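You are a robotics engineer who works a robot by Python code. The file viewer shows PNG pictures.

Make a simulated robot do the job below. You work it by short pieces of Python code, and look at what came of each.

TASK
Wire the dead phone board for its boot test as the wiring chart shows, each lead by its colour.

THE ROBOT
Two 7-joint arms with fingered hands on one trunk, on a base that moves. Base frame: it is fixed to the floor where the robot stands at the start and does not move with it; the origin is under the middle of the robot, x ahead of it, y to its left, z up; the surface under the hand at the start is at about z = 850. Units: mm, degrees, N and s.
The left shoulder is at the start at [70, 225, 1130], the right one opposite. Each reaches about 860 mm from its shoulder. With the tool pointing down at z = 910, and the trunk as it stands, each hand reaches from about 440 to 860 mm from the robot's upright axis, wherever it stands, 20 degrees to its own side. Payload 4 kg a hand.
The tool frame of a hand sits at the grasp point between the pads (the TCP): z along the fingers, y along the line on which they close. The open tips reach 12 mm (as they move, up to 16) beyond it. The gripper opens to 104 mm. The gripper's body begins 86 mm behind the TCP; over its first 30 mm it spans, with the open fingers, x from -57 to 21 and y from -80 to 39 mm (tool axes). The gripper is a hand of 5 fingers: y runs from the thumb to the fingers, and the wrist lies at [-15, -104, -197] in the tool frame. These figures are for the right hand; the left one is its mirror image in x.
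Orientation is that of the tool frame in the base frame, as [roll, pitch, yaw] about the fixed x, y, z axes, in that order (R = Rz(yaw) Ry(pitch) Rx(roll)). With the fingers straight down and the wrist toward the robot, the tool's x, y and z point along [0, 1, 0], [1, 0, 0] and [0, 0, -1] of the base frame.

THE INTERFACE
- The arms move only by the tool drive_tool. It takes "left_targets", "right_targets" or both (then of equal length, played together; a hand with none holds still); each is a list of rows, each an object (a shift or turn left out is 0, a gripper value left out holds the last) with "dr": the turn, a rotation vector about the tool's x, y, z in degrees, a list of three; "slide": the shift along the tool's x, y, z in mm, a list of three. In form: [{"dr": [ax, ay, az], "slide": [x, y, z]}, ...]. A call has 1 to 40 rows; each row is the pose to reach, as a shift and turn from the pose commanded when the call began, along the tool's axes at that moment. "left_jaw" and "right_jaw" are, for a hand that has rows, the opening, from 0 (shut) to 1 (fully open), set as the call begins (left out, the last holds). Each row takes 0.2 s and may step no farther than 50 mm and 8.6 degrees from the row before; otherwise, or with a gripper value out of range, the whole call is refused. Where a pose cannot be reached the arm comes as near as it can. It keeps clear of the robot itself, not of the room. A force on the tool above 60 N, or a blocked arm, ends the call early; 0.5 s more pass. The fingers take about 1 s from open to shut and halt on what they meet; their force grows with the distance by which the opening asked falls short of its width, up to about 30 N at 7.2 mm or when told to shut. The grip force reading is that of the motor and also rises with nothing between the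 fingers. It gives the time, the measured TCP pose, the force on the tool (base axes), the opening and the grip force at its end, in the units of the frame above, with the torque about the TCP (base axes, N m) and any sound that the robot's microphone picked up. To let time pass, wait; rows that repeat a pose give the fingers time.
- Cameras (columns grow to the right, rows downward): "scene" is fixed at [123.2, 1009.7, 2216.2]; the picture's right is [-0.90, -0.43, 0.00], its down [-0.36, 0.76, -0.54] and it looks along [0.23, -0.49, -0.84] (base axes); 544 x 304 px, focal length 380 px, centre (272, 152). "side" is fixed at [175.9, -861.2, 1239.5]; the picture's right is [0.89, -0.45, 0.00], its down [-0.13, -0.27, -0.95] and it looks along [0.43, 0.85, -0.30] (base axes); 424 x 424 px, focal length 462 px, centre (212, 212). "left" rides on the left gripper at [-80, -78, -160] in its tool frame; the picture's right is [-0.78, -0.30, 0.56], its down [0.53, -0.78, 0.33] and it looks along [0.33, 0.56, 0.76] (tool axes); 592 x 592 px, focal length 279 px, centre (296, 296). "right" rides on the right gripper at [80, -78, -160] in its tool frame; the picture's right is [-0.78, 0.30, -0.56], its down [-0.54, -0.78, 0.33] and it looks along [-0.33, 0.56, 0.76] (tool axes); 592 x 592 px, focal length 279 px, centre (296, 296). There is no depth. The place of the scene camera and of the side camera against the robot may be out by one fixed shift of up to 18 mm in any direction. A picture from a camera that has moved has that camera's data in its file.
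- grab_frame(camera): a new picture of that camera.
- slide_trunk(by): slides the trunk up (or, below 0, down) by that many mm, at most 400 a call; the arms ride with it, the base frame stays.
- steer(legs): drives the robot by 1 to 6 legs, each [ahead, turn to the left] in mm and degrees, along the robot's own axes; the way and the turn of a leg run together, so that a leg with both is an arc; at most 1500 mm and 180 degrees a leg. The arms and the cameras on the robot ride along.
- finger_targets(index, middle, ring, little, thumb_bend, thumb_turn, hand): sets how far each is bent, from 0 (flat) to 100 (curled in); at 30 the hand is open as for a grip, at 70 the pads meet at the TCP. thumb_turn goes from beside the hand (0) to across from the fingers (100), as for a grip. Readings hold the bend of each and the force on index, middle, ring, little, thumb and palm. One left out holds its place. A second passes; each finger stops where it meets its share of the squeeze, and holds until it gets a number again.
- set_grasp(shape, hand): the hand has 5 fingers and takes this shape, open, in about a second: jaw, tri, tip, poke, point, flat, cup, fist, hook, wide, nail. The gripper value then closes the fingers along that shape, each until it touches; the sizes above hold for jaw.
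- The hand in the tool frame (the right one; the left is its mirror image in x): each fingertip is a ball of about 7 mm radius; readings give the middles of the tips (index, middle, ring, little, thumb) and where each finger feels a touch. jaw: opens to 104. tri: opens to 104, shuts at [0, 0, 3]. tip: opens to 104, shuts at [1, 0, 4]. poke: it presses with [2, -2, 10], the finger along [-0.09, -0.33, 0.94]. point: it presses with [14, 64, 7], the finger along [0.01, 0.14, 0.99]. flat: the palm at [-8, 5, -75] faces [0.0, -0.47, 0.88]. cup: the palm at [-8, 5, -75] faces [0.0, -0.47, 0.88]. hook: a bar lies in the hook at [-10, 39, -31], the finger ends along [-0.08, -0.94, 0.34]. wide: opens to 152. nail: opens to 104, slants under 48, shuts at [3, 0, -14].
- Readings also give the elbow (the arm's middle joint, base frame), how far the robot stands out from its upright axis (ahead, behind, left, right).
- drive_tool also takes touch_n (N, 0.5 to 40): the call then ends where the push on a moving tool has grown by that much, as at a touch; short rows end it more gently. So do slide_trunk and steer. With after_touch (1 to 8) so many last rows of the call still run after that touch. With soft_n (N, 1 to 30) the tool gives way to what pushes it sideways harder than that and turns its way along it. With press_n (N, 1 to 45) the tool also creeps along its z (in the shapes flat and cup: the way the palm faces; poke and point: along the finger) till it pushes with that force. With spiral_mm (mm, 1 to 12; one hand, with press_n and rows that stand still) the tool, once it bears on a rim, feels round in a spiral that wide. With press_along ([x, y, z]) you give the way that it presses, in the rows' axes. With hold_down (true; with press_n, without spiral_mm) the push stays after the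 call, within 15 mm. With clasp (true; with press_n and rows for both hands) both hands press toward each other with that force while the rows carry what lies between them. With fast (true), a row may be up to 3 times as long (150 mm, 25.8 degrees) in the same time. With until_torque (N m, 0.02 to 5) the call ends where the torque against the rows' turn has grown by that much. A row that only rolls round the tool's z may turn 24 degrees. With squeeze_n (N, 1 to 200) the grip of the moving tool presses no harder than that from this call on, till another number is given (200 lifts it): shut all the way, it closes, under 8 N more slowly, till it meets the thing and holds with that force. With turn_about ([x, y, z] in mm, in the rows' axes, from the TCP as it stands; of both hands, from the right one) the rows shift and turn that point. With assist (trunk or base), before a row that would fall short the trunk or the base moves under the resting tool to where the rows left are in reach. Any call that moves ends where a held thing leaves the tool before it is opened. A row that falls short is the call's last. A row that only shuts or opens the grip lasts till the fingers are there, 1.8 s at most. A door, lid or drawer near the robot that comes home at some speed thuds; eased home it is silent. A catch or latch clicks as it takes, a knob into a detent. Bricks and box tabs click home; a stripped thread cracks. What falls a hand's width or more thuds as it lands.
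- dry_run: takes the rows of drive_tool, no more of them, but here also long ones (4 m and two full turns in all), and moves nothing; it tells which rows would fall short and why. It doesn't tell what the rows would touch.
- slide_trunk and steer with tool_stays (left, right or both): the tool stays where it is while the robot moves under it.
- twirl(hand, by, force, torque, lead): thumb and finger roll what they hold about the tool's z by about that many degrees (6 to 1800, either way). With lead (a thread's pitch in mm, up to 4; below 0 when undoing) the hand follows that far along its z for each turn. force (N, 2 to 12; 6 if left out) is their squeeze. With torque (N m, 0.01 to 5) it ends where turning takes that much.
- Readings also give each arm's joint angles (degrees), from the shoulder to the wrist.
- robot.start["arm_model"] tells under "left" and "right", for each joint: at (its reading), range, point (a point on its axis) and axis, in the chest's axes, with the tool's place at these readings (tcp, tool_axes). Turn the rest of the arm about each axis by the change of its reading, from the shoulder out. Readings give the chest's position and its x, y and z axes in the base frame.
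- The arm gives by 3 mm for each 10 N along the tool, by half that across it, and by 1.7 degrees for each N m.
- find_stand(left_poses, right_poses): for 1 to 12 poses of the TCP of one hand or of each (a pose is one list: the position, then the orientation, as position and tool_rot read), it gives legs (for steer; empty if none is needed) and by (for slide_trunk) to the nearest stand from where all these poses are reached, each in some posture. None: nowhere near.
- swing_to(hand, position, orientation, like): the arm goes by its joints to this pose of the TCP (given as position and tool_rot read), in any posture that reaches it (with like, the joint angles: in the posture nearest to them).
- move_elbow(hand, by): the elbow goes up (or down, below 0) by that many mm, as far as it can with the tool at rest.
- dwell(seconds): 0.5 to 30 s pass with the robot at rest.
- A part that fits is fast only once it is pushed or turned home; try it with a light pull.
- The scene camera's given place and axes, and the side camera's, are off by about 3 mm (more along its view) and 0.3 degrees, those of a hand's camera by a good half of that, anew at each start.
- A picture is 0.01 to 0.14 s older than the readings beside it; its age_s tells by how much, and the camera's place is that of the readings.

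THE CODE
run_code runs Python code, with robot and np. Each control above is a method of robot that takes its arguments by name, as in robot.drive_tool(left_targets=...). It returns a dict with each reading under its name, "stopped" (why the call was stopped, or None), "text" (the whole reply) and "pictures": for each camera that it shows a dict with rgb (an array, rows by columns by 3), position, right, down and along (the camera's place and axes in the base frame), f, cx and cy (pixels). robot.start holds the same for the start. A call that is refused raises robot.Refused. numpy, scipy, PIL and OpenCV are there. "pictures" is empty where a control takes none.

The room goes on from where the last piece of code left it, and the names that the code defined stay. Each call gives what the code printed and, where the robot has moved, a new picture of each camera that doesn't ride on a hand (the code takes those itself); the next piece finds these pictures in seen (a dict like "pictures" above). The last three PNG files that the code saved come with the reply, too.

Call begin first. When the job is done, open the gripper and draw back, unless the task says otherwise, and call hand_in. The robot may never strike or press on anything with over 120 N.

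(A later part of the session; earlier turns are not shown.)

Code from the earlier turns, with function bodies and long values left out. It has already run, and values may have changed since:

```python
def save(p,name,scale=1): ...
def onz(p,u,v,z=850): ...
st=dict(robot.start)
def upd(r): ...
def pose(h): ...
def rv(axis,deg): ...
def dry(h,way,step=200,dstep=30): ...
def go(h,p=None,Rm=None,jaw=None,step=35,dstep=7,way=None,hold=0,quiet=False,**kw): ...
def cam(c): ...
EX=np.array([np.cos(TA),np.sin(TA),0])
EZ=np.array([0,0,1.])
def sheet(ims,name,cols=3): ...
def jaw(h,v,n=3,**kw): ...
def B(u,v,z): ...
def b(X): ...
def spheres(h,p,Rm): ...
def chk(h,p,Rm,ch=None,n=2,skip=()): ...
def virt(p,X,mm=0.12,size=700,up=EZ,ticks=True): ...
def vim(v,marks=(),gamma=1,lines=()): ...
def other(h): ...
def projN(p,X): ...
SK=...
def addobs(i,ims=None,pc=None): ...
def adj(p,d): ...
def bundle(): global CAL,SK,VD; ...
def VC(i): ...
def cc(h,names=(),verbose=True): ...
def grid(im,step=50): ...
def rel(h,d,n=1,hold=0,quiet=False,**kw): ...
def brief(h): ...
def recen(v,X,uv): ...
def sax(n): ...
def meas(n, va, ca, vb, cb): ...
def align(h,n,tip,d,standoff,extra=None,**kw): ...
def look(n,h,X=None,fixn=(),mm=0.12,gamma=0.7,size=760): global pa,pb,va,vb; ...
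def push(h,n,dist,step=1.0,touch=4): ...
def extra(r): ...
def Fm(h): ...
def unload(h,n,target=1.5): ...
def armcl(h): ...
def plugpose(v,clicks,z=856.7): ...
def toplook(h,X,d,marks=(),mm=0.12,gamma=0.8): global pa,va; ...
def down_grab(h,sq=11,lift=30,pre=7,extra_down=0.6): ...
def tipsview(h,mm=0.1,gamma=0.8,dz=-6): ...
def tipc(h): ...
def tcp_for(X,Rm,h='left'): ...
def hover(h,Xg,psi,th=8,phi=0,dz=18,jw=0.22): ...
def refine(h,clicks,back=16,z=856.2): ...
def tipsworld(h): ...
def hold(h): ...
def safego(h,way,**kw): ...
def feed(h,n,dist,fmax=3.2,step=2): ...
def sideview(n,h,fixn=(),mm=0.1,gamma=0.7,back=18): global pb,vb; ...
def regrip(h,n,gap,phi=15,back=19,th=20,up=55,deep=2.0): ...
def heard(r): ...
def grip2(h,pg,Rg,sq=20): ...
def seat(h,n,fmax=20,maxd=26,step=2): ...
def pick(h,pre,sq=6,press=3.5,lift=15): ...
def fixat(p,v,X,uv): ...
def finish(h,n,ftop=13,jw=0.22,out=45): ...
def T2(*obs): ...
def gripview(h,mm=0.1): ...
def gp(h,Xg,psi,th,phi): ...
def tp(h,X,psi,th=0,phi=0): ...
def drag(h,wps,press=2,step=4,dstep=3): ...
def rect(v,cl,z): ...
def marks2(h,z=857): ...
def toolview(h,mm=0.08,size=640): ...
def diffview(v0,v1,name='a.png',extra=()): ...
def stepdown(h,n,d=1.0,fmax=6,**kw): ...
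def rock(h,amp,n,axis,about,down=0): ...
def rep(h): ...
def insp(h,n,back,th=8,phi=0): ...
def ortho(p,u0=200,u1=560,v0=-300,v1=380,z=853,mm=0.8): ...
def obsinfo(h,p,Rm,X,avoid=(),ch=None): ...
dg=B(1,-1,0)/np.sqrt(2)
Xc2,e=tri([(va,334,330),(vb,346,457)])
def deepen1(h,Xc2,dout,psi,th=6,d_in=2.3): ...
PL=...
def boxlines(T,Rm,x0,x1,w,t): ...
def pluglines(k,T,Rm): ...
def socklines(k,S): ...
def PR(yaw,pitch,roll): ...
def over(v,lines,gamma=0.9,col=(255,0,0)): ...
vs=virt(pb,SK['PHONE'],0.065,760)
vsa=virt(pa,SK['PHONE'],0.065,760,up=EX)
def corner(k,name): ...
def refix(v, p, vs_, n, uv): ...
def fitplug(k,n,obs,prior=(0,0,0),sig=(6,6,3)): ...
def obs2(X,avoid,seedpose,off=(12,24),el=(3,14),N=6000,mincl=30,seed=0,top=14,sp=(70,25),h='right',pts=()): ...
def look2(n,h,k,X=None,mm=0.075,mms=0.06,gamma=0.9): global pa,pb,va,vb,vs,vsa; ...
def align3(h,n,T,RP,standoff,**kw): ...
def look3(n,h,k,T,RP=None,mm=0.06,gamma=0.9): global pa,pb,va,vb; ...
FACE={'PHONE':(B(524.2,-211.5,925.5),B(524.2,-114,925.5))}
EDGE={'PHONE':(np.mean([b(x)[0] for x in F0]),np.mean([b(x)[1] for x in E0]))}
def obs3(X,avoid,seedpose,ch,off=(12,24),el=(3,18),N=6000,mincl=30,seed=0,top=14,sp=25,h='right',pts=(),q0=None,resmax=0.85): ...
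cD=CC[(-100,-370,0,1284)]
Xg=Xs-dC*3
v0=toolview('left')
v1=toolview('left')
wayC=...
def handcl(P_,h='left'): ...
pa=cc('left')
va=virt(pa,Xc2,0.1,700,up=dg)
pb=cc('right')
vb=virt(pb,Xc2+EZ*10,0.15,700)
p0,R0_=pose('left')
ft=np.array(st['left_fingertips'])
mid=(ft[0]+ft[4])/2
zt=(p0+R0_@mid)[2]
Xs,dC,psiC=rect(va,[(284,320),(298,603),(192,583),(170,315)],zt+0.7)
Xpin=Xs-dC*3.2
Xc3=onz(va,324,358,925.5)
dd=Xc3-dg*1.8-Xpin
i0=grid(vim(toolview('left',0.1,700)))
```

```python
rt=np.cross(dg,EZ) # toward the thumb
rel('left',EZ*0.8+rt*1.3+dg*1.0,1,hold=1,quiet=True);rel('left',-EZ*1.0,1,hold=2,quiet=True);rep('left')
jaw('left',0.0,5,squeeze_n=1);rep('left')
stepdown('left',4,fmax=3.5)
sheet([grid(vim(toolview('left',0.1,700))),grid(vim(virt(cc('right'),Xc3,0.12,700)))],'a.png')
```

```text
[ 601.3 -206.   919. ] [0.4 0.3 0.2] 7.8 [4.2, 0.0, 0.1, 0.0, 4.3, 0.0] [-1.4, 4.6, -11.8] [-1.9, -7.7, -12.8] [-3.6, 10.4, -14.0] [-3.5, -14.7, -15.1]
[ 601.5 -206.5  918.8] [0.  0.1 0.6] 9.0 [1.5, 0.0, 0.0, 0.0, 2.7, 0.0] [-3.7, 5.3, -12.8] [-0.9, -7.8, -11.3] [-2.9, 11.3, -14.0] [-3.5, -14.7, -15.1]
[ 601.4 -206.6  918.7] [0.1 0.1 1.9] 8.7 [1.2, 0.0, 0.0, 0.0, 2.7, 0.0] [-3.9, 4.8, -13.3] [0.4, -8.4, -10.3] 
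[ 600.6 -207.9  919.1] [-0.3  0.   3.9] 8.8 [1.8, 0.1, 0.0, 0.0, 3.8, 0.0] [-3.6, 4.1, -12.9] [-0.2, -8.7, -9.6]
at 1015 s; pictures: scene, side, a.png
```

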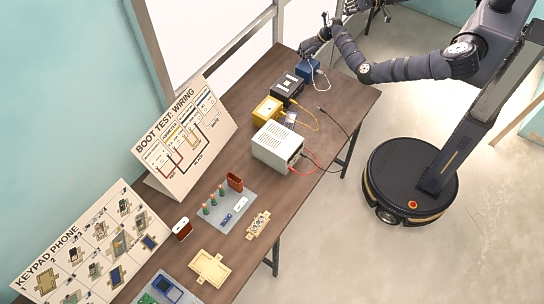

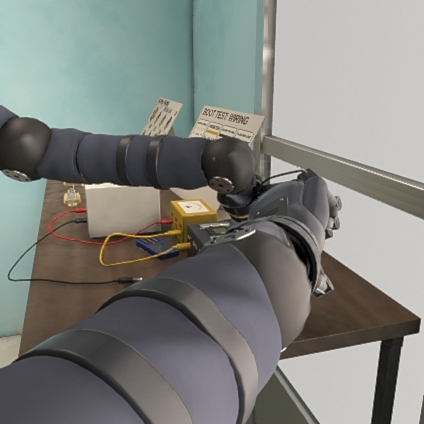

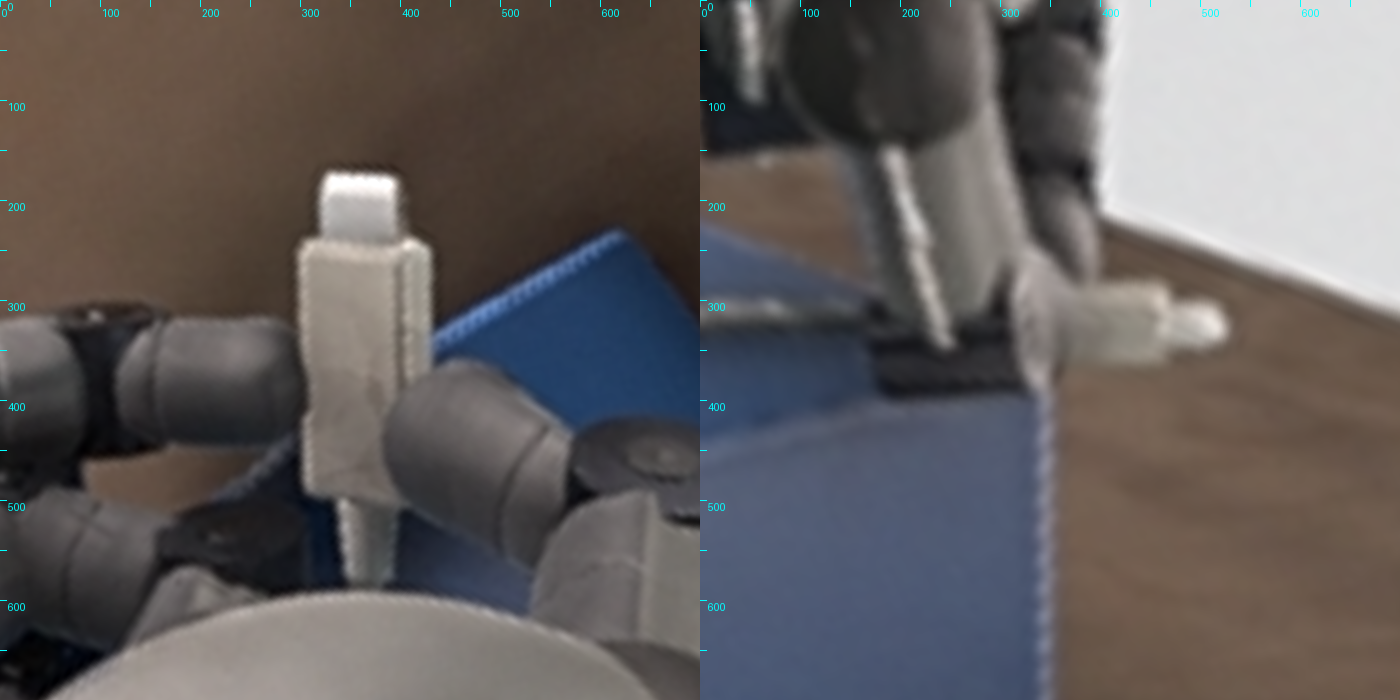

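```python
jaw('left',0.0,3,squeeze_n=2.5)
for i in range(5):
    rel('left',[0,0,1.3],1,hold=2,quiet=True);rep('left')
    if Fm('left')[2]<0.6: break
rel('left',[0,0,1.0],1,hold=1,quiet=True)
p0,R0_=pose('left');Xi=p0+R0_@mid;Q=rv(EZ,7)
go('left',Xi+Q@(p0-Xi)+dg*0.8+rt*0.4,Q@R0_,step=3,dstep=3,hold=2,quiet=True);rep('left')
i0=grid(vim(toolview('left',0.1,700)))
stepdown('left',3,fmax=0.8)
jaw('left',0.0,4,squeeze_n=1);rep('left')
stepdown('left',3,fmax=3)
sheet([i0,grid(vim(toolview('left',0.1,700)))],'a.png');grid(vim(virt(cc('right'),Xc3,0.12,600))).save('b.png')
```

```text
[ 600.5 -207.6  919. ] [0.5 0.8 2.2] 8.0 [3.0, 0.1, 0.1, 0.0, 3.1, 0.0] [-1.6, 5.2, -12.4] [-0.8, -8.0, -14.0] [-2.8, 9.7, -12.6] [-3.5, -14.7, -15.1]
[ 600.1 -207.7  919.7] [0.2 0.  0.2] 7.8 [2.3, 0.0, 0.0, 0.0, 2.5, 0.1] [-3.0, 4.6, -12.7] [-1.9, -8.1, -12.9] [-2.8, 9.7, -12.6] [-3.5, -14.7, -15.1]
[ 600.3 -208.6  921.1] [-0.   0.6 -0.6] 7.8 [2.3, 0.1, 0.0, 0.0, 2.2, 0.1] [-3.1, 4.8, -11.9] [-1.9, -7.7, -12.8] [-2.8, 9.7, -12.6] [-3.5, -14.7, -15.1]
[ 601.6 -208.4  919.5] [0.6 0.1 0.5] 7.8 [2.5, 0.1, 0.0, 0.1, 2.5, 0.0] [-3.4, 5.4, -11.9] [-1.4, -8.4, -13.7] 
[ 601.7 -208.4  919.1] [-0.3  0.2  1.1] 8.2 [2.7, 0.1, 0.0, 0.0, 2.7, 0.0] [-3.1, 5.0, -12.5] [-1.7, -8.1, -14.4] 
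[ 601.5 -208.7  919.3] [ 0.2 -0.1  1.5] 9.8 [1.6, 0.0, 0.0, 0.0, 1.8, 0.0] [-3.7, 5.3, -13.0] [-0.9, -8.1, -14.4] [-3.4, 9.5, -14.5] [-1.8, -14.4, -14.6]
[ 601.6 -208.9  919.3] [-0.   0.1  2. ] 9.2 [2.0, 0.0, 0.0, 0.1, 1.5, 0.0] [-1.8, 4.7, -11.4] [-2.1, -7.6, -14.5] 
[ 601.6 -208.8  918.8] [-0.   0.4  3.5] 9.4 [3.7, 0.0, 0.0, 0.0, 1.6, 0.1] [-1.4, 5.9, -11.6] [-2.2, -8.2, -15.2]
at 1022 s; pictures: scene, side, a.png, b.png
```

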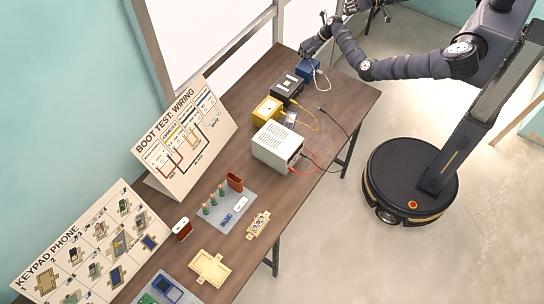

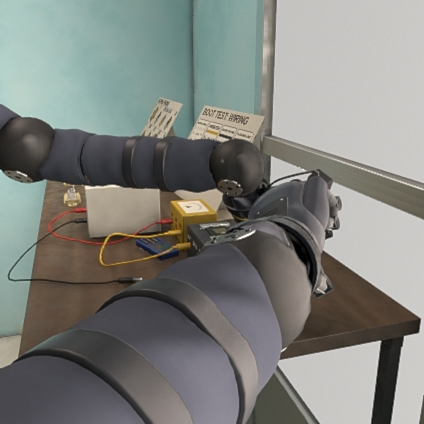

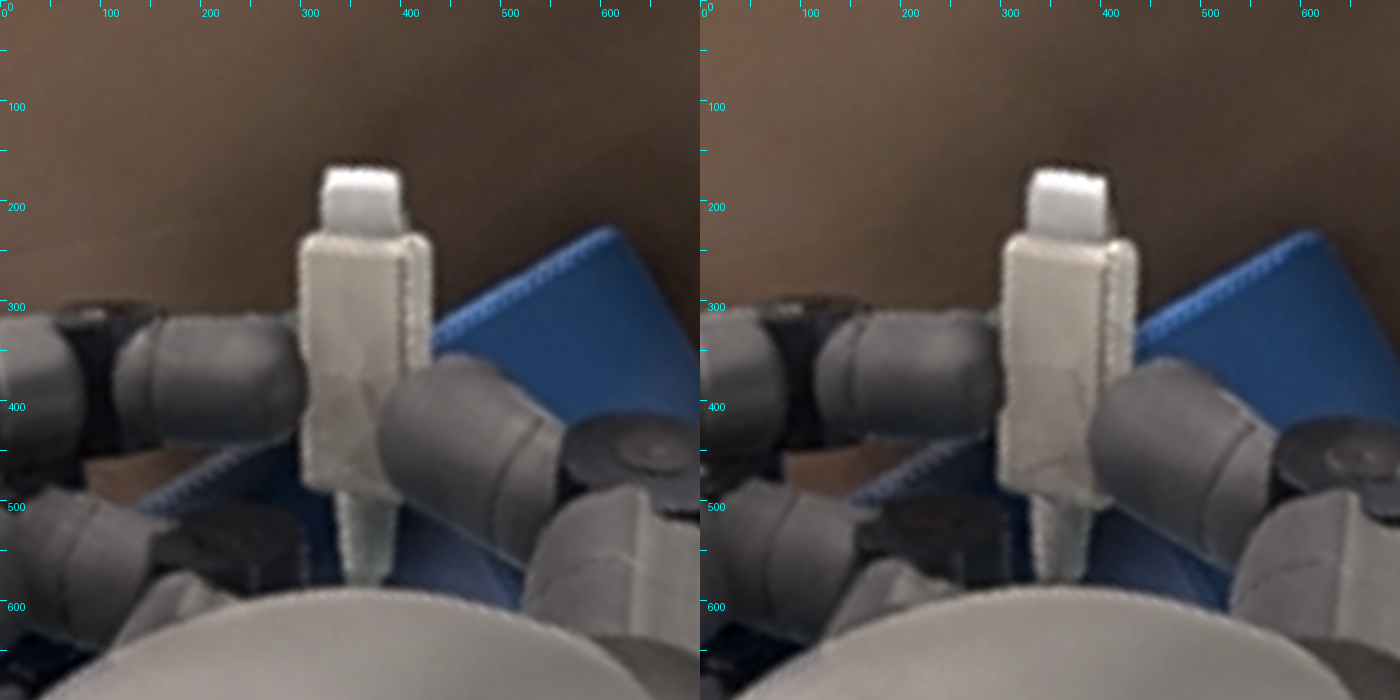

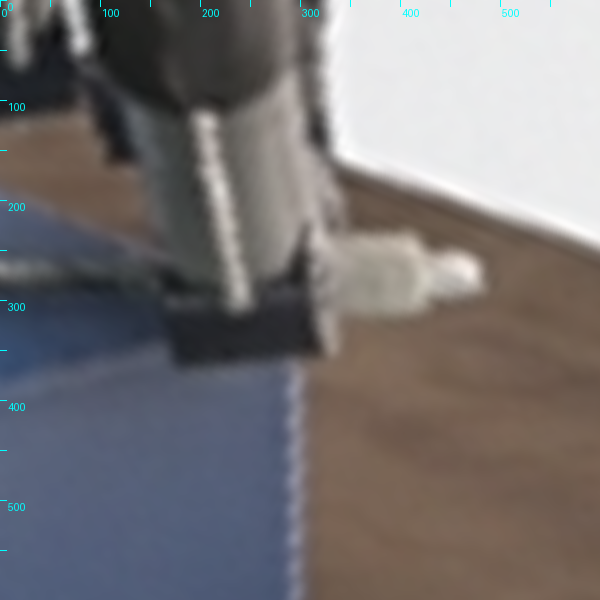

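```python
jaw('left',0.0,3,squeeze_n=2.5)
for i in range(5):
    rel('left',[0,0,1.3],1,hold=2,quiet=True);rep('left')
    if Fm('left')[2]<0.6: break
rel('left',[0,0,1.0],1,hold=1,quiet=True)
p0,R0_=pose('left');Xi=p0+R0_@mid;Q=rv(EZ,-3.5)
go('left',Xi+Q@(p0-Xi)+dg*2.0,Q@R0_,step=3,dstep=3,hold=2,quiet=True);rep('left')
i0=grid(vim(toolview('left',0.1,700)))
stepdown('left',3,fmax=0.6)
jaw('left',0.0,4,squeeze_n=1);rep('left')
stepdown('left',2,fmax=3)
sheet([i0,grid(vim(toolview('left',0.1,700)))],'a.png');grid(vim(virt(cc('right'),Xc3,0.12,600))).save('b.png')
```

```text
[ 601.5 -208.8  919.5] [0.4 0.2 1.7] 8.1 [3.4, 0.0, 0.1, 0.1, 2.5, 0.0] [-1.4, 5.7, -12.7] [-1.7, -7.2, -14.8] [-3.1, 9.7, -12.7] [-3.1, -14.0, -14.5]
[ 601.1 -208.8  918.5] [-0.3 -0.2  0.2] 7.8 [2.3, 0.0, 0.0, 0.1, 2.3, 0.1] [-3.1, 5.0, -13.0] [-2.5, -7.7, -13.4] [-3.1, 9.7, -12.7] [-3.1, -14.0, -14.5]
[ 603.1 -210.   920.3] [-0.2 -0.1  0.1] 7.6 [2.2, 0.0, 0.0, 0.1, 2.3, 0.0] [-2.3, 5.3, -12.8] [-2.4, -6.5, -14.2] [-3.1, 9.7, -12.7] [-3.1, -14.0, -14.5]
[ 601.4 -209.4  919.9] [ 0.4 -0.1  0.6] 7.6 [2.2, 0.0, 0.1, 0.1, 2.2, 0.0] [-3.1, 5.4, -12.6] [-2.3, -7.2, -13.7] 
[ 601.7 -210.8  918.7] [-0.4 -0.2  0.6] 8.2 [3.1, 0.0, 0.1, 0.0, 3.2, 0.0] [-3.9, 5.1, -13.7] [-2.0, -7.8, -15.1] 
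[ 601.8 -210.8  918.2] [-0.1  0.9  1.5] 8.5 [3.7, 0.0, 0.1, 0.0, 3.7, 0.1] [-3.8, 4.8, -12.7] [-1.5, -8.5, -13.9] 
[ 601.7 -210.9  918.2] [0.2 0.1 1.9] 8.6 [2.3, 0.0, 0.0, 0.1, 2.1, 0.0] [-2.4, 4.4, -13.2] [-2.1, -7.3, -14.5] [-2.6, 10.1, -14.1] [-2.2, -13.9, -14.4]
[ 602.1 -210.7  917.4] [-0.   0.5  2.1] 8.6 [2.1, 0.0, 0.0, 0.0, 1.8, 0.0] [-3.1, 4.9, -12.5] [-2.9, -8.7, -15.5] 
[ 602.5 -210.3  916.8] [-0.1  0.   2.4] 8.6 [2.2, 0.0, 0.0, 0.1, 1.8, 0.1] [-3.5, 4.8, -12.7] [-2.8, -7.6, -14.5]
at 1031 s; pictures: scene, side, a.png, b.png
```

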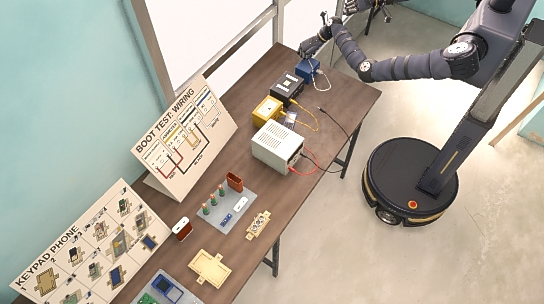

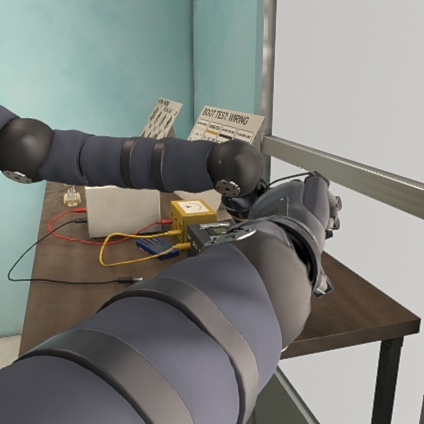

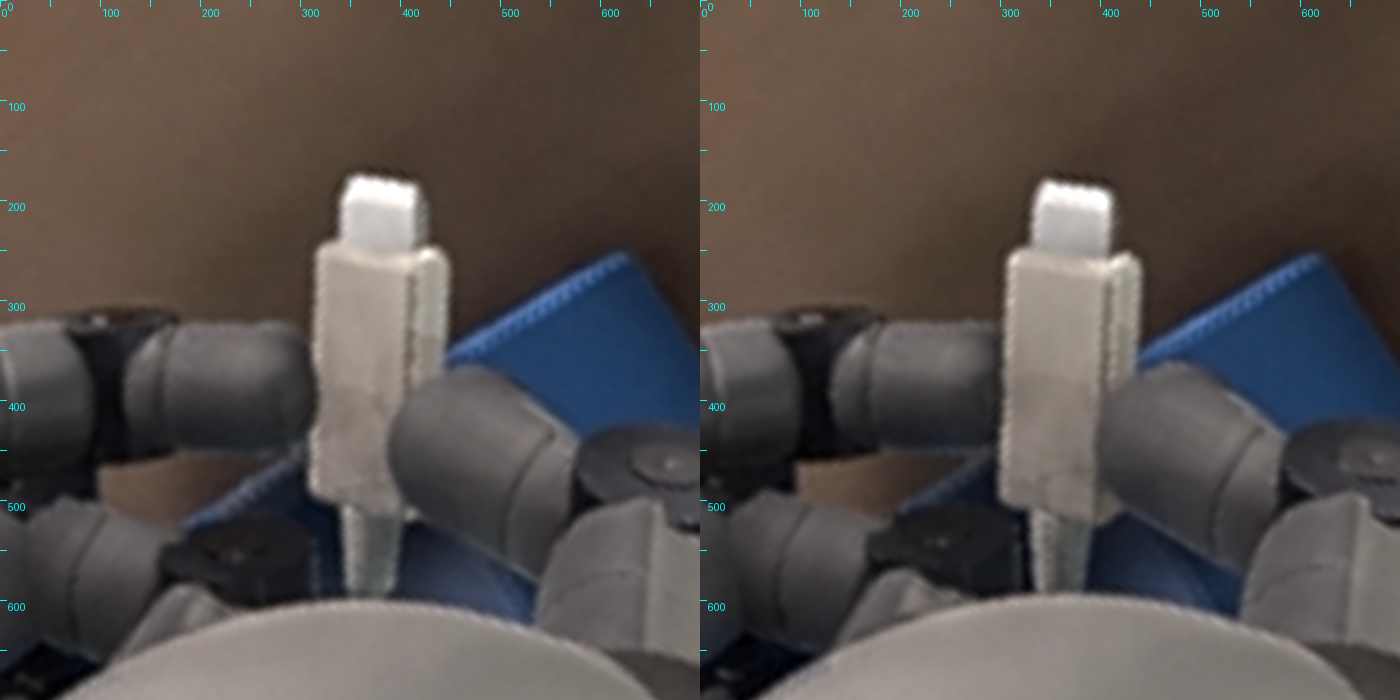

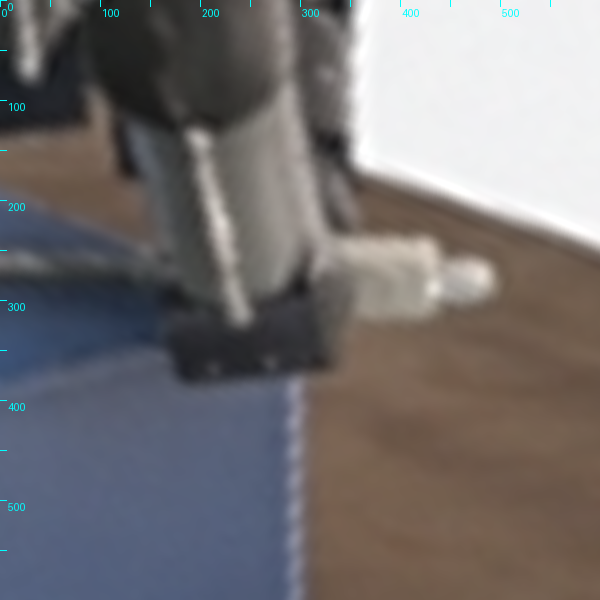

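```python
stepdown('left',3,d=0.85,fmax=4)
sheet([grid(vim(toolview('left',0.1,700))),grid(vim(virt(cc('right'),Xc3,0.12,700)))],'a.png')
```

```text
[ 602.5 -210.3  916.5] [0.3 0.1 2.5] 8.6 [2.2, 0.0, 0.1, 0.0, 1.9, 0.0] [-3.7, 5.8, -13.3] [-2.8, -7.8, -14.8] 
[ 601.5 -210.1  914.6] [ 0.9 -0.1  2.6] 8.6 [2.4, 0.1, 0.1, 0.1, 1.8, 0.1] [-2.9, 5.9, -13.2] [-3.8, -8.7, -15.2] 
[ 602.6 -209.7  914.1] [-0.   1.5  2.4] 8.6 [2.0, 0.1, 0.0, 0.0, 1.8, 0.0] [-3.4, 4.4, -12.6] [-3.2, -8.2, -14.5]
at 1033 s; pictures: scene, side, a.png
```

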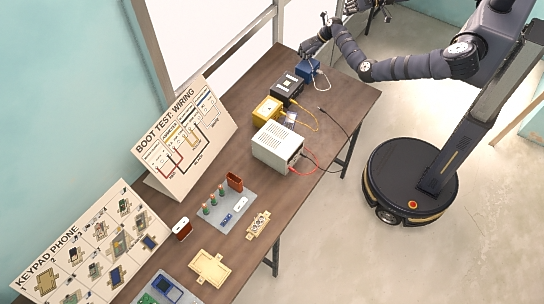

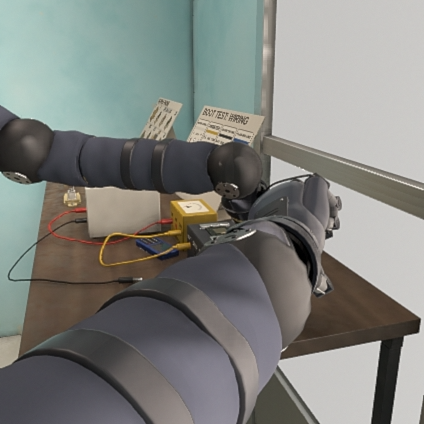

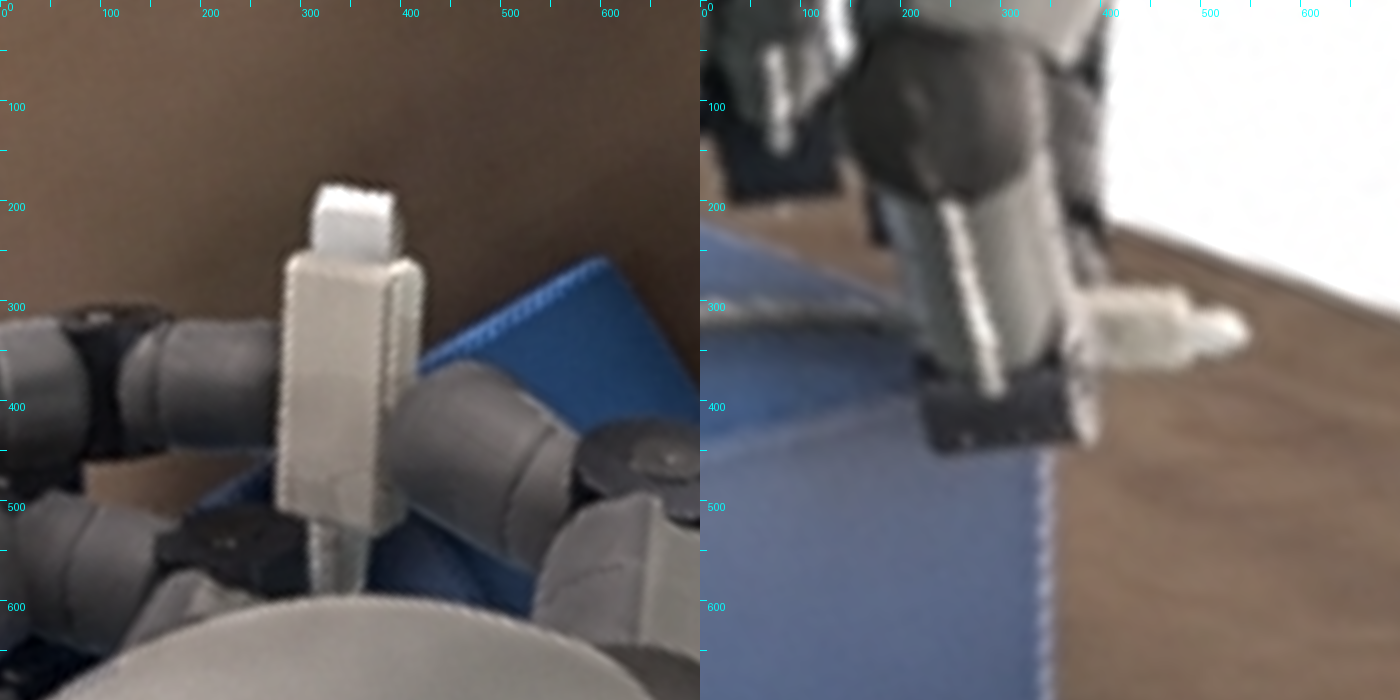

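```python
jaw('left',0.0,5,squeeze_n=6);rep('left')
rel('left',[0,0,3],2,hold=1,quiet=True)
jaw('left',0.0,5,squeeze_n=14);rep('left')
rel('left',[0,0,5],2,hold=2,quiet=True);rep('left')
v0=toolview('left')
way=[gp('left',Xc2-dg*10+EZ*40,-42,6,0),gp('left',B(490,-140,975),-20,6,0),gp('left',B(445,-55,950),0,6,0),insp('left','DATA',80,6)]
for w in way: print(chk('left',*w))
safego('left',way,step=15,dstep=4,hold=2);rep('left')
v1=toolview('left');diffview(v0,v1)
for i in (6,3,9,16,5):
    P_=cD[i];print(i,dry('right',[(P_[0]+B(-30,-110,50),P_[1]),(P_[0]+B(0,-20,25),P_[1]),P_])[:200])
save(cam('scene'),'s.png',2.5)
```

```text
[ 602.7 -210.1  913.8] [-0.3  0.6  2.1] 7.1 [6.2, 0.1, 0.0, 0.0, 6.5, 0.0] [-3.6, 4.6, -14.4] [-2.8, -7.0, -14.8] [-4.4, 9.8, -14.4] [-3.1, -12.9, -16.5]
[ 603.3 -211.   915.3] [ 0.1  0.1 -0.2] 5.6 [13.4, 0.0, 0.0, 0.0, 13.4, 0.1] [-5.9, 4.5, -14.1] [-2.7, -6.9, -15.1] [-8.0, 8.1, -14.7] [-0.4, -12.3, -15.6]
[ 602.1 -210.7  920.5] [-0.3 -0.2 -0.3] 5.8 [14.9, 0.0, 0.0, 0.0, 14.8, 0.0] [-4.5, 4.9, -13.2] [-4.1, -8.1, -15.4] [-4.9, 9.8, -13.1] [-2.5, -12.2, -15.9]
({'q': array([ 71.,  19., -82.,  66.,  35., -83., 100.]), 'err': 0.0, 'margin': 32, 'elb': array([ 270.,  -51., 1183.]), 'wr': array([ 499., -257., 1144.])}, 'hand', (12.2, 'flash', 4), 'arm', (176.4, 'flash', 4))
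({'q': array([  81.,   33., -100.,   91.,   51.,  -96.,  134.]), 'err': 0.0, 'margin': 19, 'elb': array([ 252.,   22., 1238.]), 'wr': array([ 420., -226., 1155.])}, 'hand', (33.8, 'flash', 4), 'arm', (199.9, 'flash', 4))
({'q': array([  78.,   43., -101.,   94.,   54., -100.,  148.]), 'err': 0.0, 'margin': 15, 'elb': array([ 219.,   66., 1229.]), 'wr': array([ 408., -159., 1130.])}, 'hand', (70.3, 'fix', 4), 'arm', (180.4, 'flash', 4))
({'q': array([ 62.,  42., -88.,  88.,  42., -99., 143.]), 'err': 0.0, 'margin': 16, 'elb': array([ 199.,   62., 1164.]), 'wr': array([ 408., -148., 1068.])}, 'hand', (12.5, 'table', 4), 'arm', (130.9, 'flash', 4))
left pos [429.5, -115.8, 872.6] rot [-179.9, 6.2, 170.4] F [-1.2, -0.4, -0.9] gap 5.6 grip 14.3 ff [12.3, 0.1, 0.0, 0.0, 12.4, 0.0] q [43.6, 37.5, -59.5, 87.8, 22.8, -106.8, 129.2] elb [167.4, 18.4, 1094.6] t 1042.0 stop None
   err [-0.2  1.  -1.2] 0.2
   armcl (131.1, 'flash', 4)
[442.8 -42.6 872.6] [ 0.4  0.1 -0.5] 5.6 [12.3, 0.1, 0.0, 0.0, 12.4, 0.0] [-6.4, 4.5, -14.2] [-5.0, -7.8, -14.2] [-5.2, 7.2, -14.2] [-3.8, -12.8, -14.9]
6 every row is in reach
right fingertips at the last pose, as now bent (base frame): [[563.0, -279.0, 991.0], [541.0, -313.0, 1003.0], [543.0, -325.0, 1016.0], [544.0, -332.0, 1026.0], [563.0, -313.0, 9
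3 every row is in reach
right fingertips at the last pose, as now bent (base frame): [[491.0, -329.0, 1051.0], [469.0, -365.0, 1050.0], [467.0, -379.0, 1061.0], [466.0, -388.0, 1070.0], [501.0, -359.0, 
9 every row is in reach
right fingertips at the last pose, as now bent (base frame): [[522.0, -312.0, 1052.0], [501.0, -349.0, 1056.0], [501.0, -362.0, 1069.0], [500.0, -369.0, 1079.0], [532.0, -344.0, 
16 every row is in reach
right fingertips at the last pose, as now bent (base frame): [[553.0, -318.0, 973.0], [529.0, -350.0, 986.0], [531.0, -364.0, 997.0], [533.0, -372.0, 1006.0], [545.0, -349.0, 950
5 every row is in reach
right fingertips at the last pose, as now bent (base frame): [[562.0, -283.0, 989.0], [540.0, -316.0, 1002.0], [544.0, -330.0, 1014.0], [547.0, -337.0, 1023.0], [557.0, -315.0, 9
at 1042 s; pictures: scene, side, a.png, s.png
```

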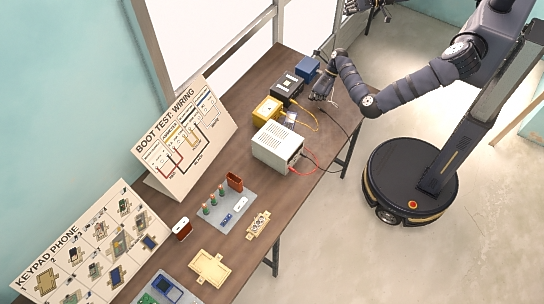

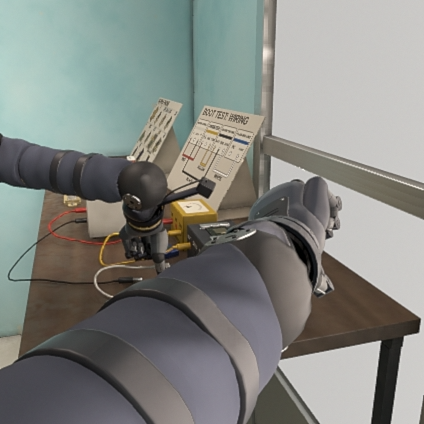

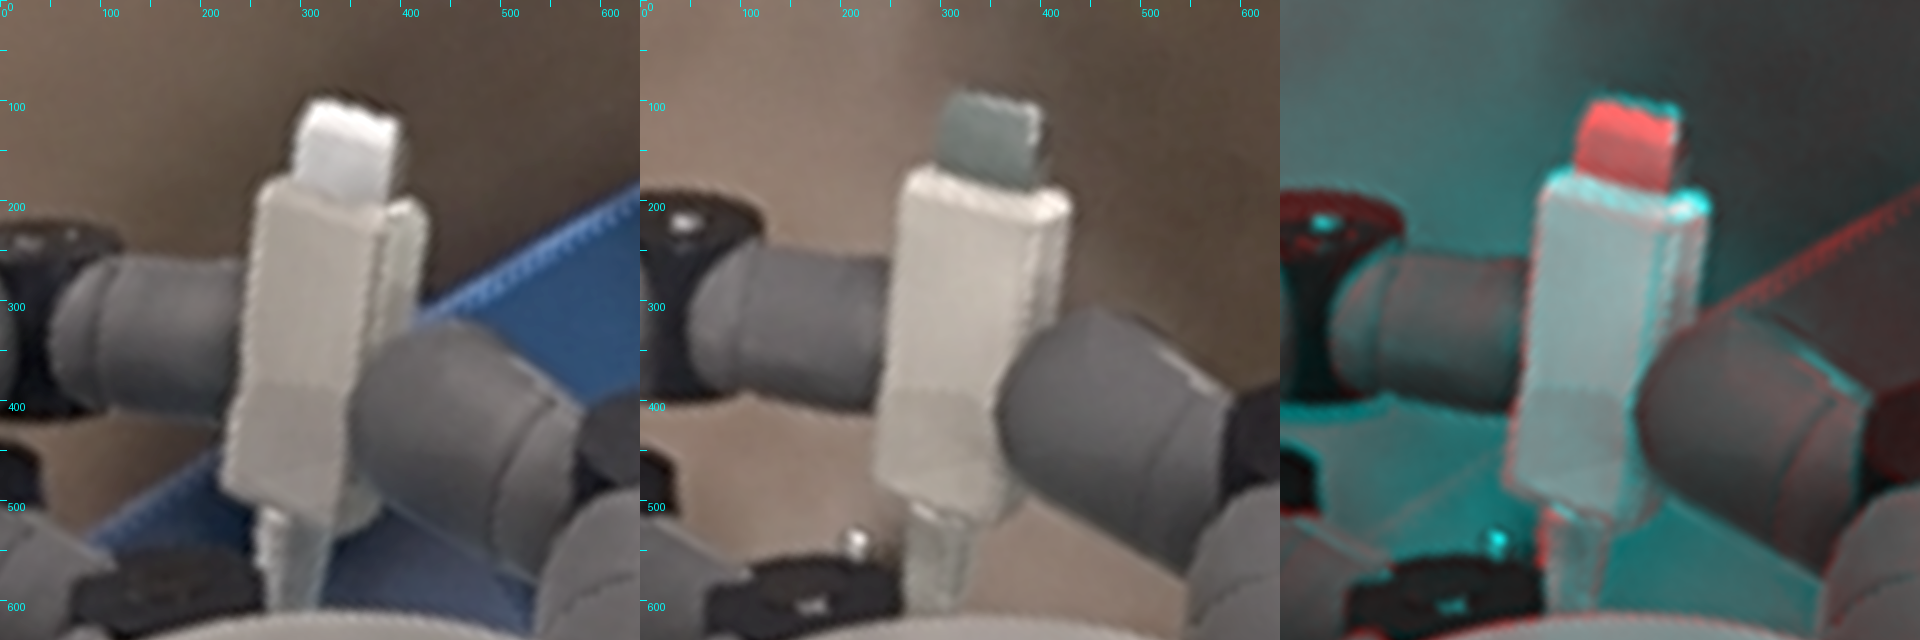

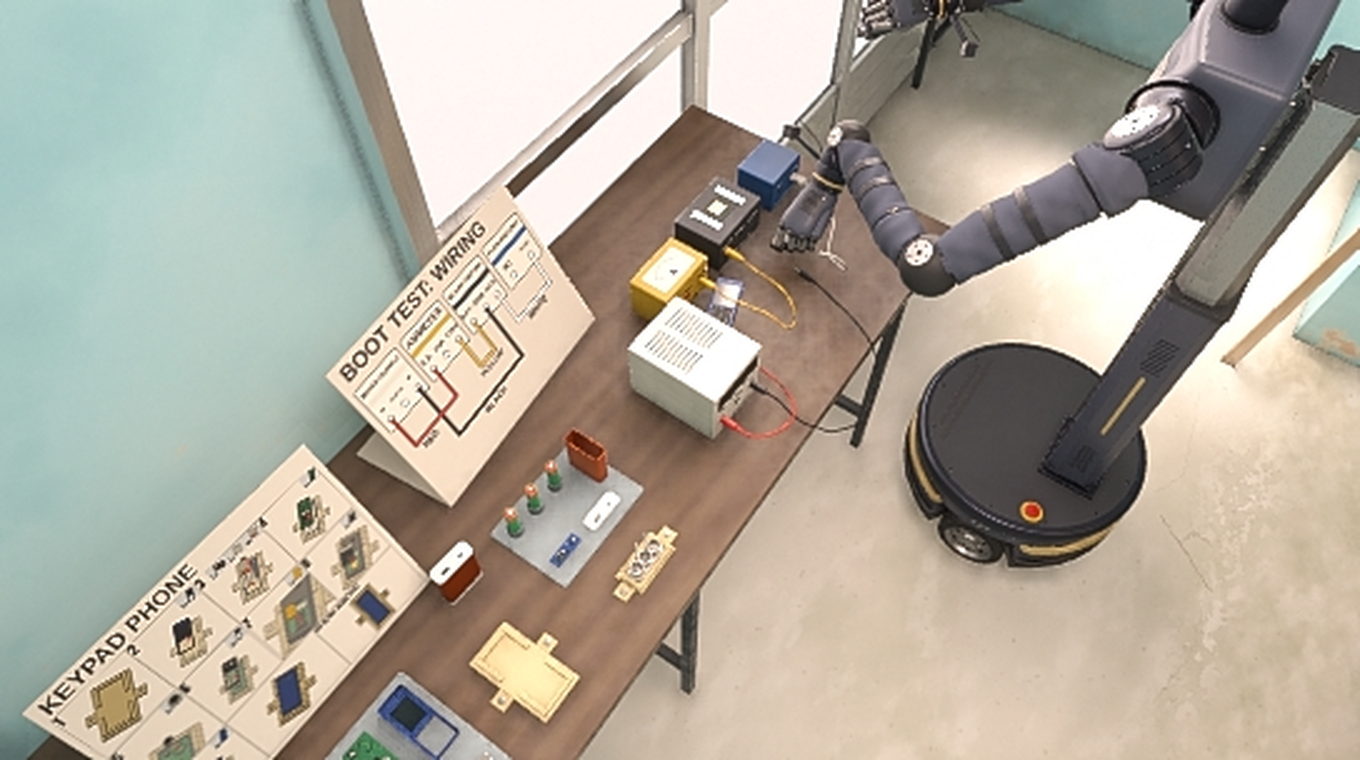

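```python
jaw('left',0.0,4,squeeze_n=11);rep('left')
OBS_D=cD[6]
way=[(OBS_D[0]+B(-30,-110,50),OBS_D[1]),(OBS_D[0]+B(0,-20,25),OBS_D[1]),OBS_D]
for w in way: print(chk('right',*w),handcl(w,'right'))
safego('right',way,step=15,dstep=4,hold=2);rep('left')
PL['C']=dict(shell=(7,8.3,2.6),body=(26.3,11.6,7.4),sock=(9.1,3.2))
look2('DATA','left','C',mm=0.07,mms=0.05,gamma=0.7)
```

```text
[442.8 -42.4 872.8] [ 0.1 -0.   0.1] 6.2 [10.8, 0.0, 0.0, 0.1, 10.7, 0.0] [-4.7, 3.6, -14.5] [-3.8, -8.3, -14.8] [-4.8, 8.5, -13.8] [-3.8, -12.8, -14.9]
({'q': array([  39.,    9.,  -36.,   70.,   97.,  -30., -115.]), 'err': 0.0, 'margin': 32, 'elb': array([ 190., -630., 1041.]), 'wr': array([ 460., -481., 1073.])}, 'hand', (122.6, 'flash', 4), 'arm', (247.1, 'table', 4)) 131
({'q': array([ 59.,   2., -74.,  45.,  -3.,  18.,  11.]), 'err': 0.0, 'margin': 25, 'elb': array([ 257., -582., 1122.]), 'wr': array([ 490., -391., 1048.])}, 'hand', (62.9, 'flash', 0), 'arm', (167.8, 'flash', 4)) 75
({'q': array([ 59.,  -5., -76.,  34.,   4.,  23.,   4.]), 'err': 0.1, 'margin': 18, 'elb': array([ 253., -546., 1121.]), 'wr': array([ 490., -371., 1023.])}, 'hand', (38.1, 'flash', 1), 'arm', (134.3, 'flash', 4)) 59
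right pos [577.3, -292.2, 975.8] rot [131.2, 48.1, 142.2] F [0.7, 0.3, -0.3] gap 23.2 grip 0.0 ff [0.1, 0.0, 0.0, 0.1, 0.1, 0.0] q [52.0, -8.8, -49.1, 33.5, 138.4, -26.3, -156.7] elb [140.3, -555.6, 1096.7] t 1047.6 stop None
   err [ 0.8  0.2 -1.7] 0.2
   armcl (134.7, 'flash', 4)
[443.  -42.5 872.5] [-0.1 -0.1 -0.1] 6.2 [10.6, 0.1, 0.1, 0.0, 10.6, 0.0] [-4.9, 4.0, -13.7] [-3.8, -7.5, -15.2] [-4.8, 8.5, -13.8] [-3.8, -12.8, -14.9]
at 1048 s; pictures: scene, side, a.png
```

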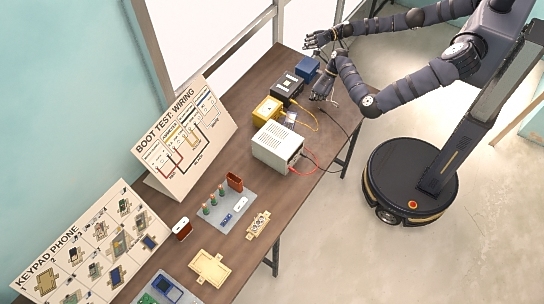

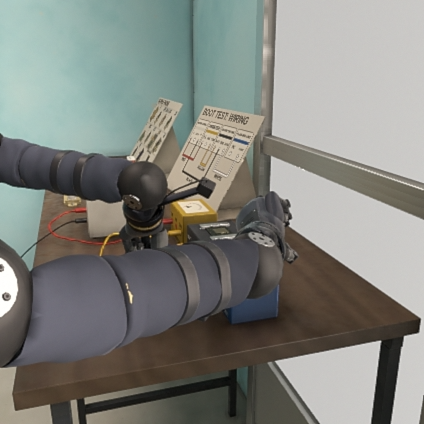

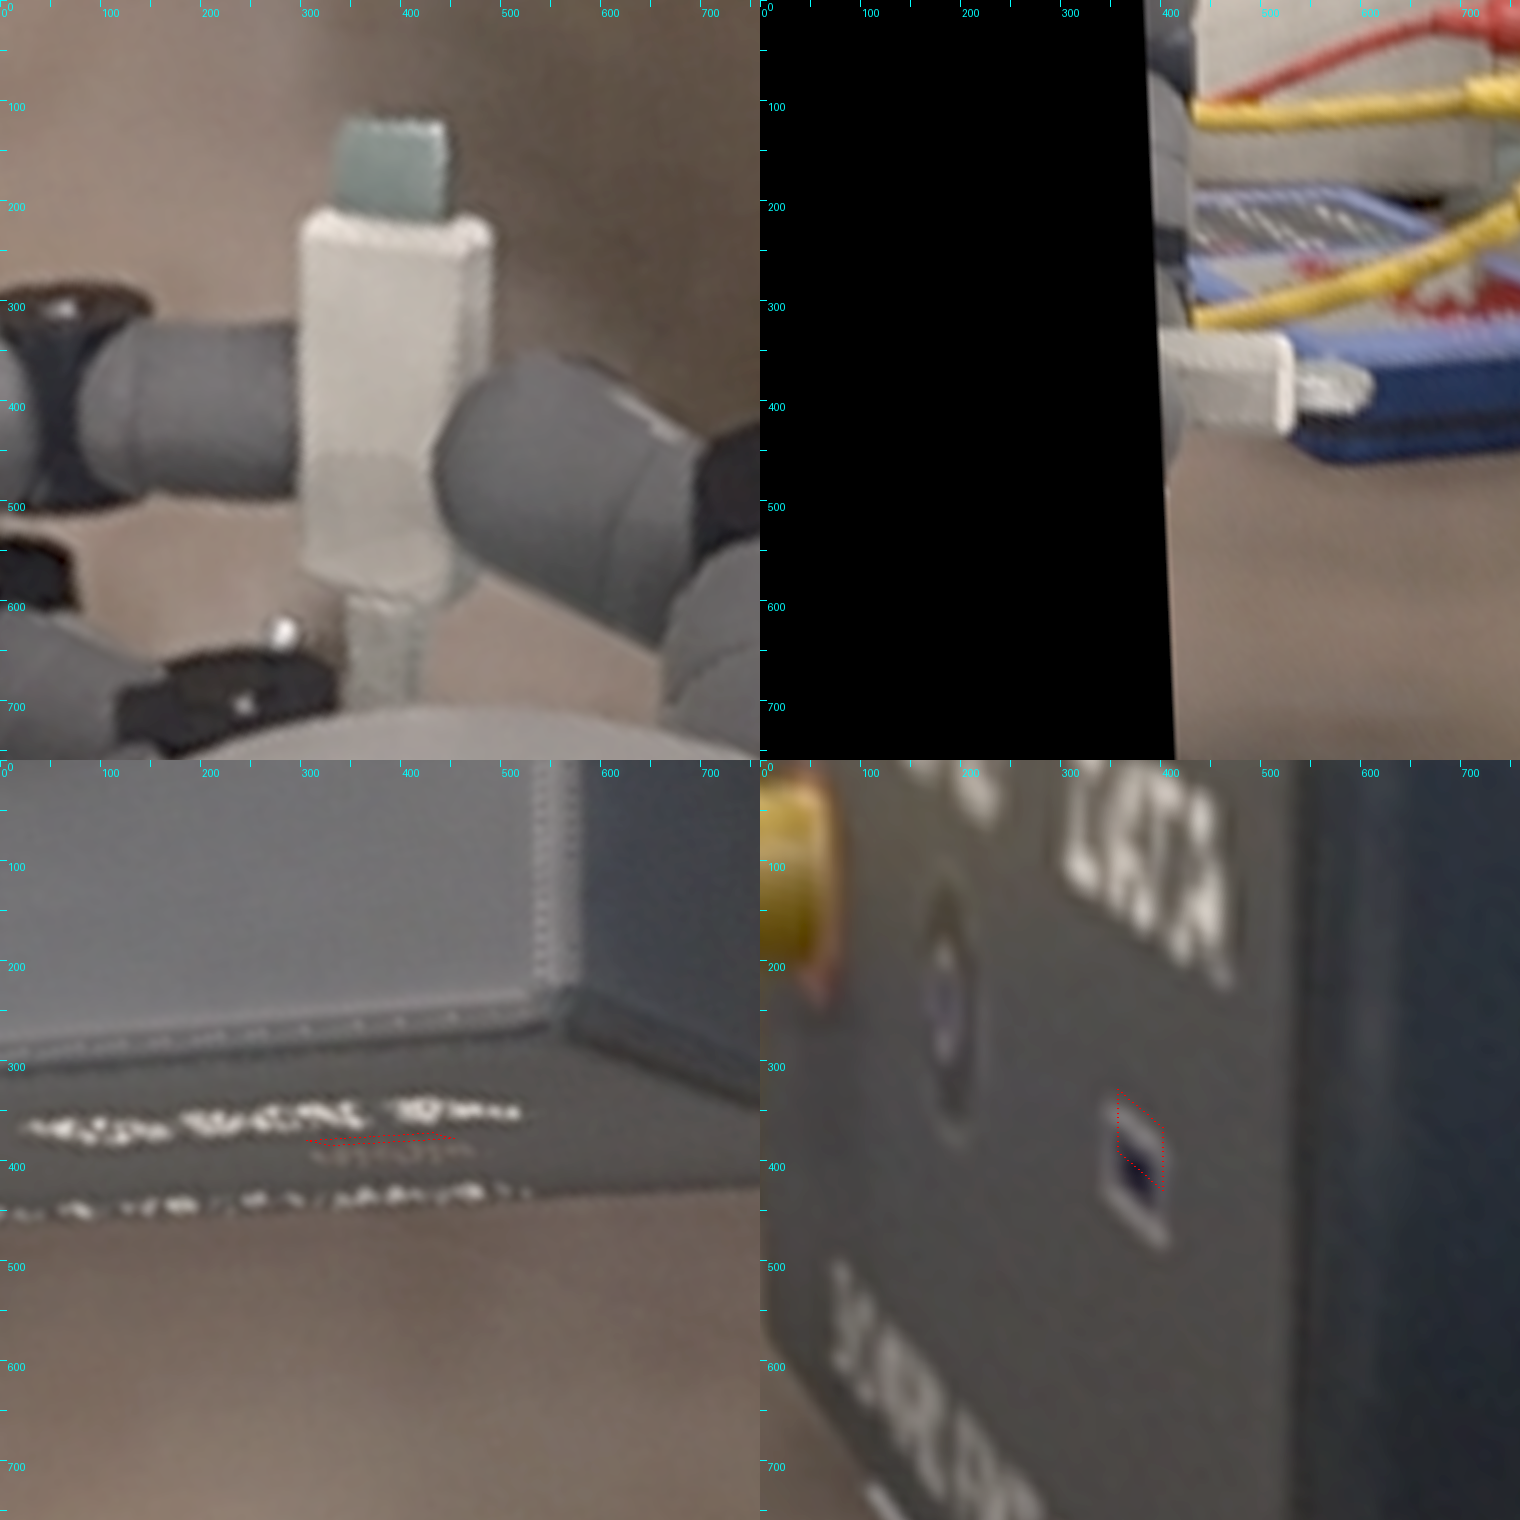

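```python
va2=refix(va,pa,vsa,'DATA',(392,394));vb2=refix(vb,pb,vs,'DATA',(376,413))
T,RP,x=fitplug('C','DATA',[(va2,dict(bflt=(301,238),bfrt=(456,252),bblt=(301,572),bbrt=(441,600),bfrb=(494,228),sblt=(333,222),sbrt=(440,232)),4),
                            (vb2,dict(sfrc=(616,391),bfrt=(532,359),bfrb=(532,433),bflt=(526,334)),3)],prior=(0,-1.2,0),sig=(6,0.5,3))
vsaF=refix(vsa,pa,vsa,'DATA',(392,394))
E0=[onz(vsaF,*c_,932) for c_ in [(556,20),(556,210)]];F0=[onz(vsaF,*c_,932) for c_ in [(20,291),(500,252)]];print([b(x) for x in E0+F0])
EDGE['DATA']=(np.mean([b(x)[0] for x in F0]),np.mean([b(x)[1] for x in E0]))
FACE['DATA']=(B(EDGE['DATA'][0],EDGE['DATA'][1],932),B(EDGE['DATA'][0],60,932))
sheet([over(va2,pluglines('C',T,RP)),over(vb2,pluglines('C',T,RP))],'a.png')
```

```text
tip-socket [-54.45, -0.35, 0.19] yaw,pitch,roll [-0.2, -0.1, -3.0] rms 1.83
[array([535.4, -73.6, 932. ]), array([526.5, -73.5, 932. ]), array([524.9, -44.3, 932. ]), array([524.8, -70.7, 932. ])]
at 1048 s; pictures: a.png
```

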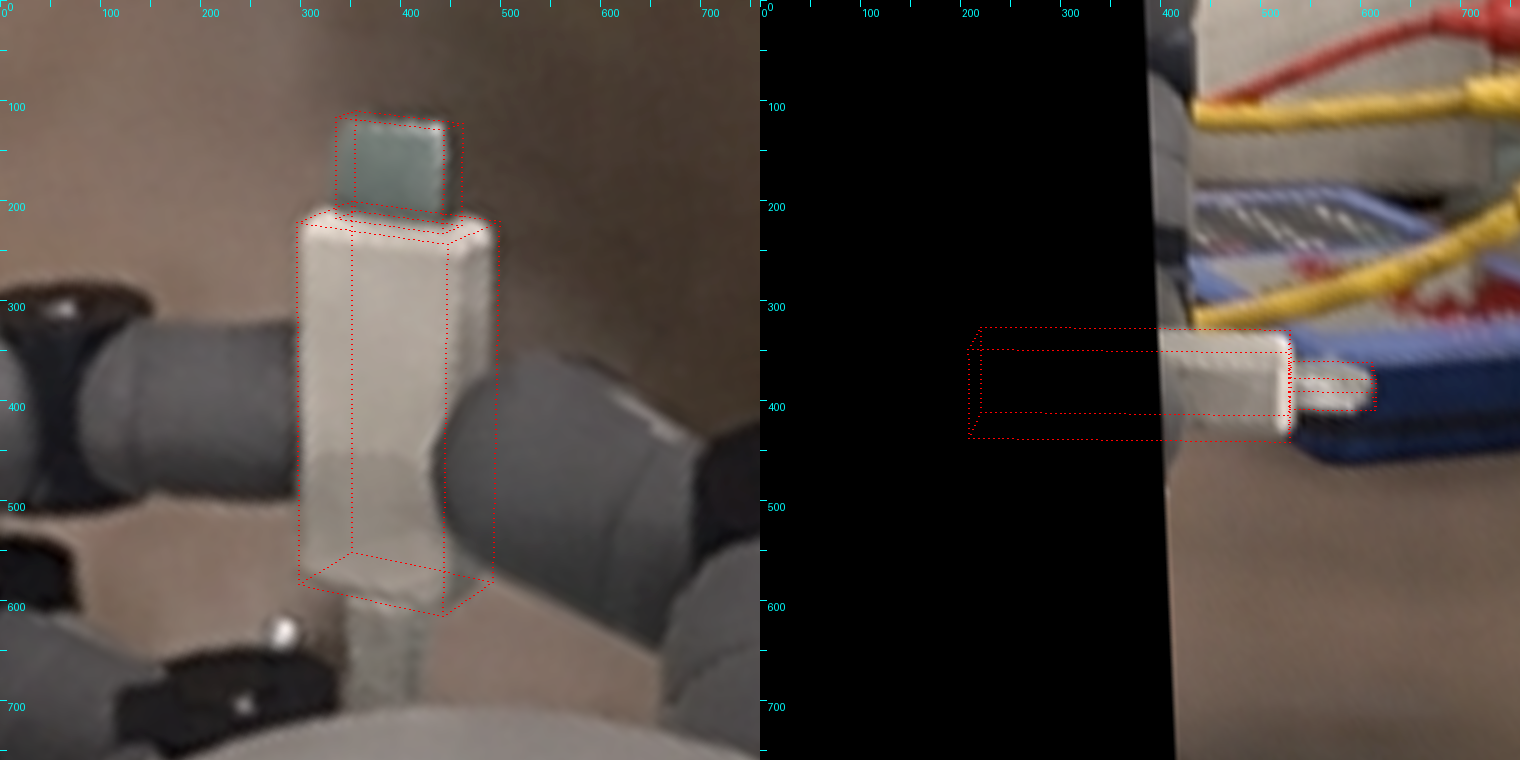

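```python
PL['C']=dict(shell=(7,8.3,2.6),body=(25.3,11.7,6.4),sock=(9.1,3.2))
T,RP,x=fitplug('C','DATA',[(va2,dict(bflt=(301,234),bfrt=(456,252),bblt=(301,572),bbrt=(447,603),bfrb=(495,228),sblt=(333,218),sbrt=(440,232)),4),
                            (vb2,dict(sfrc=(616,393),bfrt=(532,359),bfrb=(532,434),bflt=(528,333)),3)],prior=(0,-1.2,0),sig=(6,0.5,3))
T=align3('left','DATA',T,RP,50)
rel('left',EX*46,9,hold=2);rep('left')
T=SK['DATA']-EX*4
look3('DATA','left','C',T,mm=0.05,gamma=0.7)
```

```text
tip-socket [-54.54, -0.41, 0.39] yaw,pitch,roll [0.2, -0.9, -1.6] rms 0.85
left pos [449.1 -41.4 872.6] F [-0.3 -0.6  1. ] M [0.01, -0.04, 0.01] gap 6.2 grip 11.1 ff [10.6, 0.0, 0.1, 0.1, 10.6, 0.0] t 1048.4 stop None
left pos [495.2 -42.  872.2] F [ 0.1 -0.5 -0.1] M [-0.03, -0.01, -0.01] gap 5.8 grip 10.8 ff [9.8, 0.0, 0.0, 0.0, 9.8, 0.0] t 1050.7 stop None
[495.2 -42.  872.2] [-0.3 -0.  -0.1] 5.8 [9.8, 0.0, 0.0, 0.0, 9.8, 0.0] [-5.9, 5.3, -14.0] [-4.1, -7.4, -14.5] [-5.8, 9.5, -12.9] [-2.9, -13.2, -15.3]
socket px [495.8 373.5]
at 1051 s; pictures: scene, side, a.png
```

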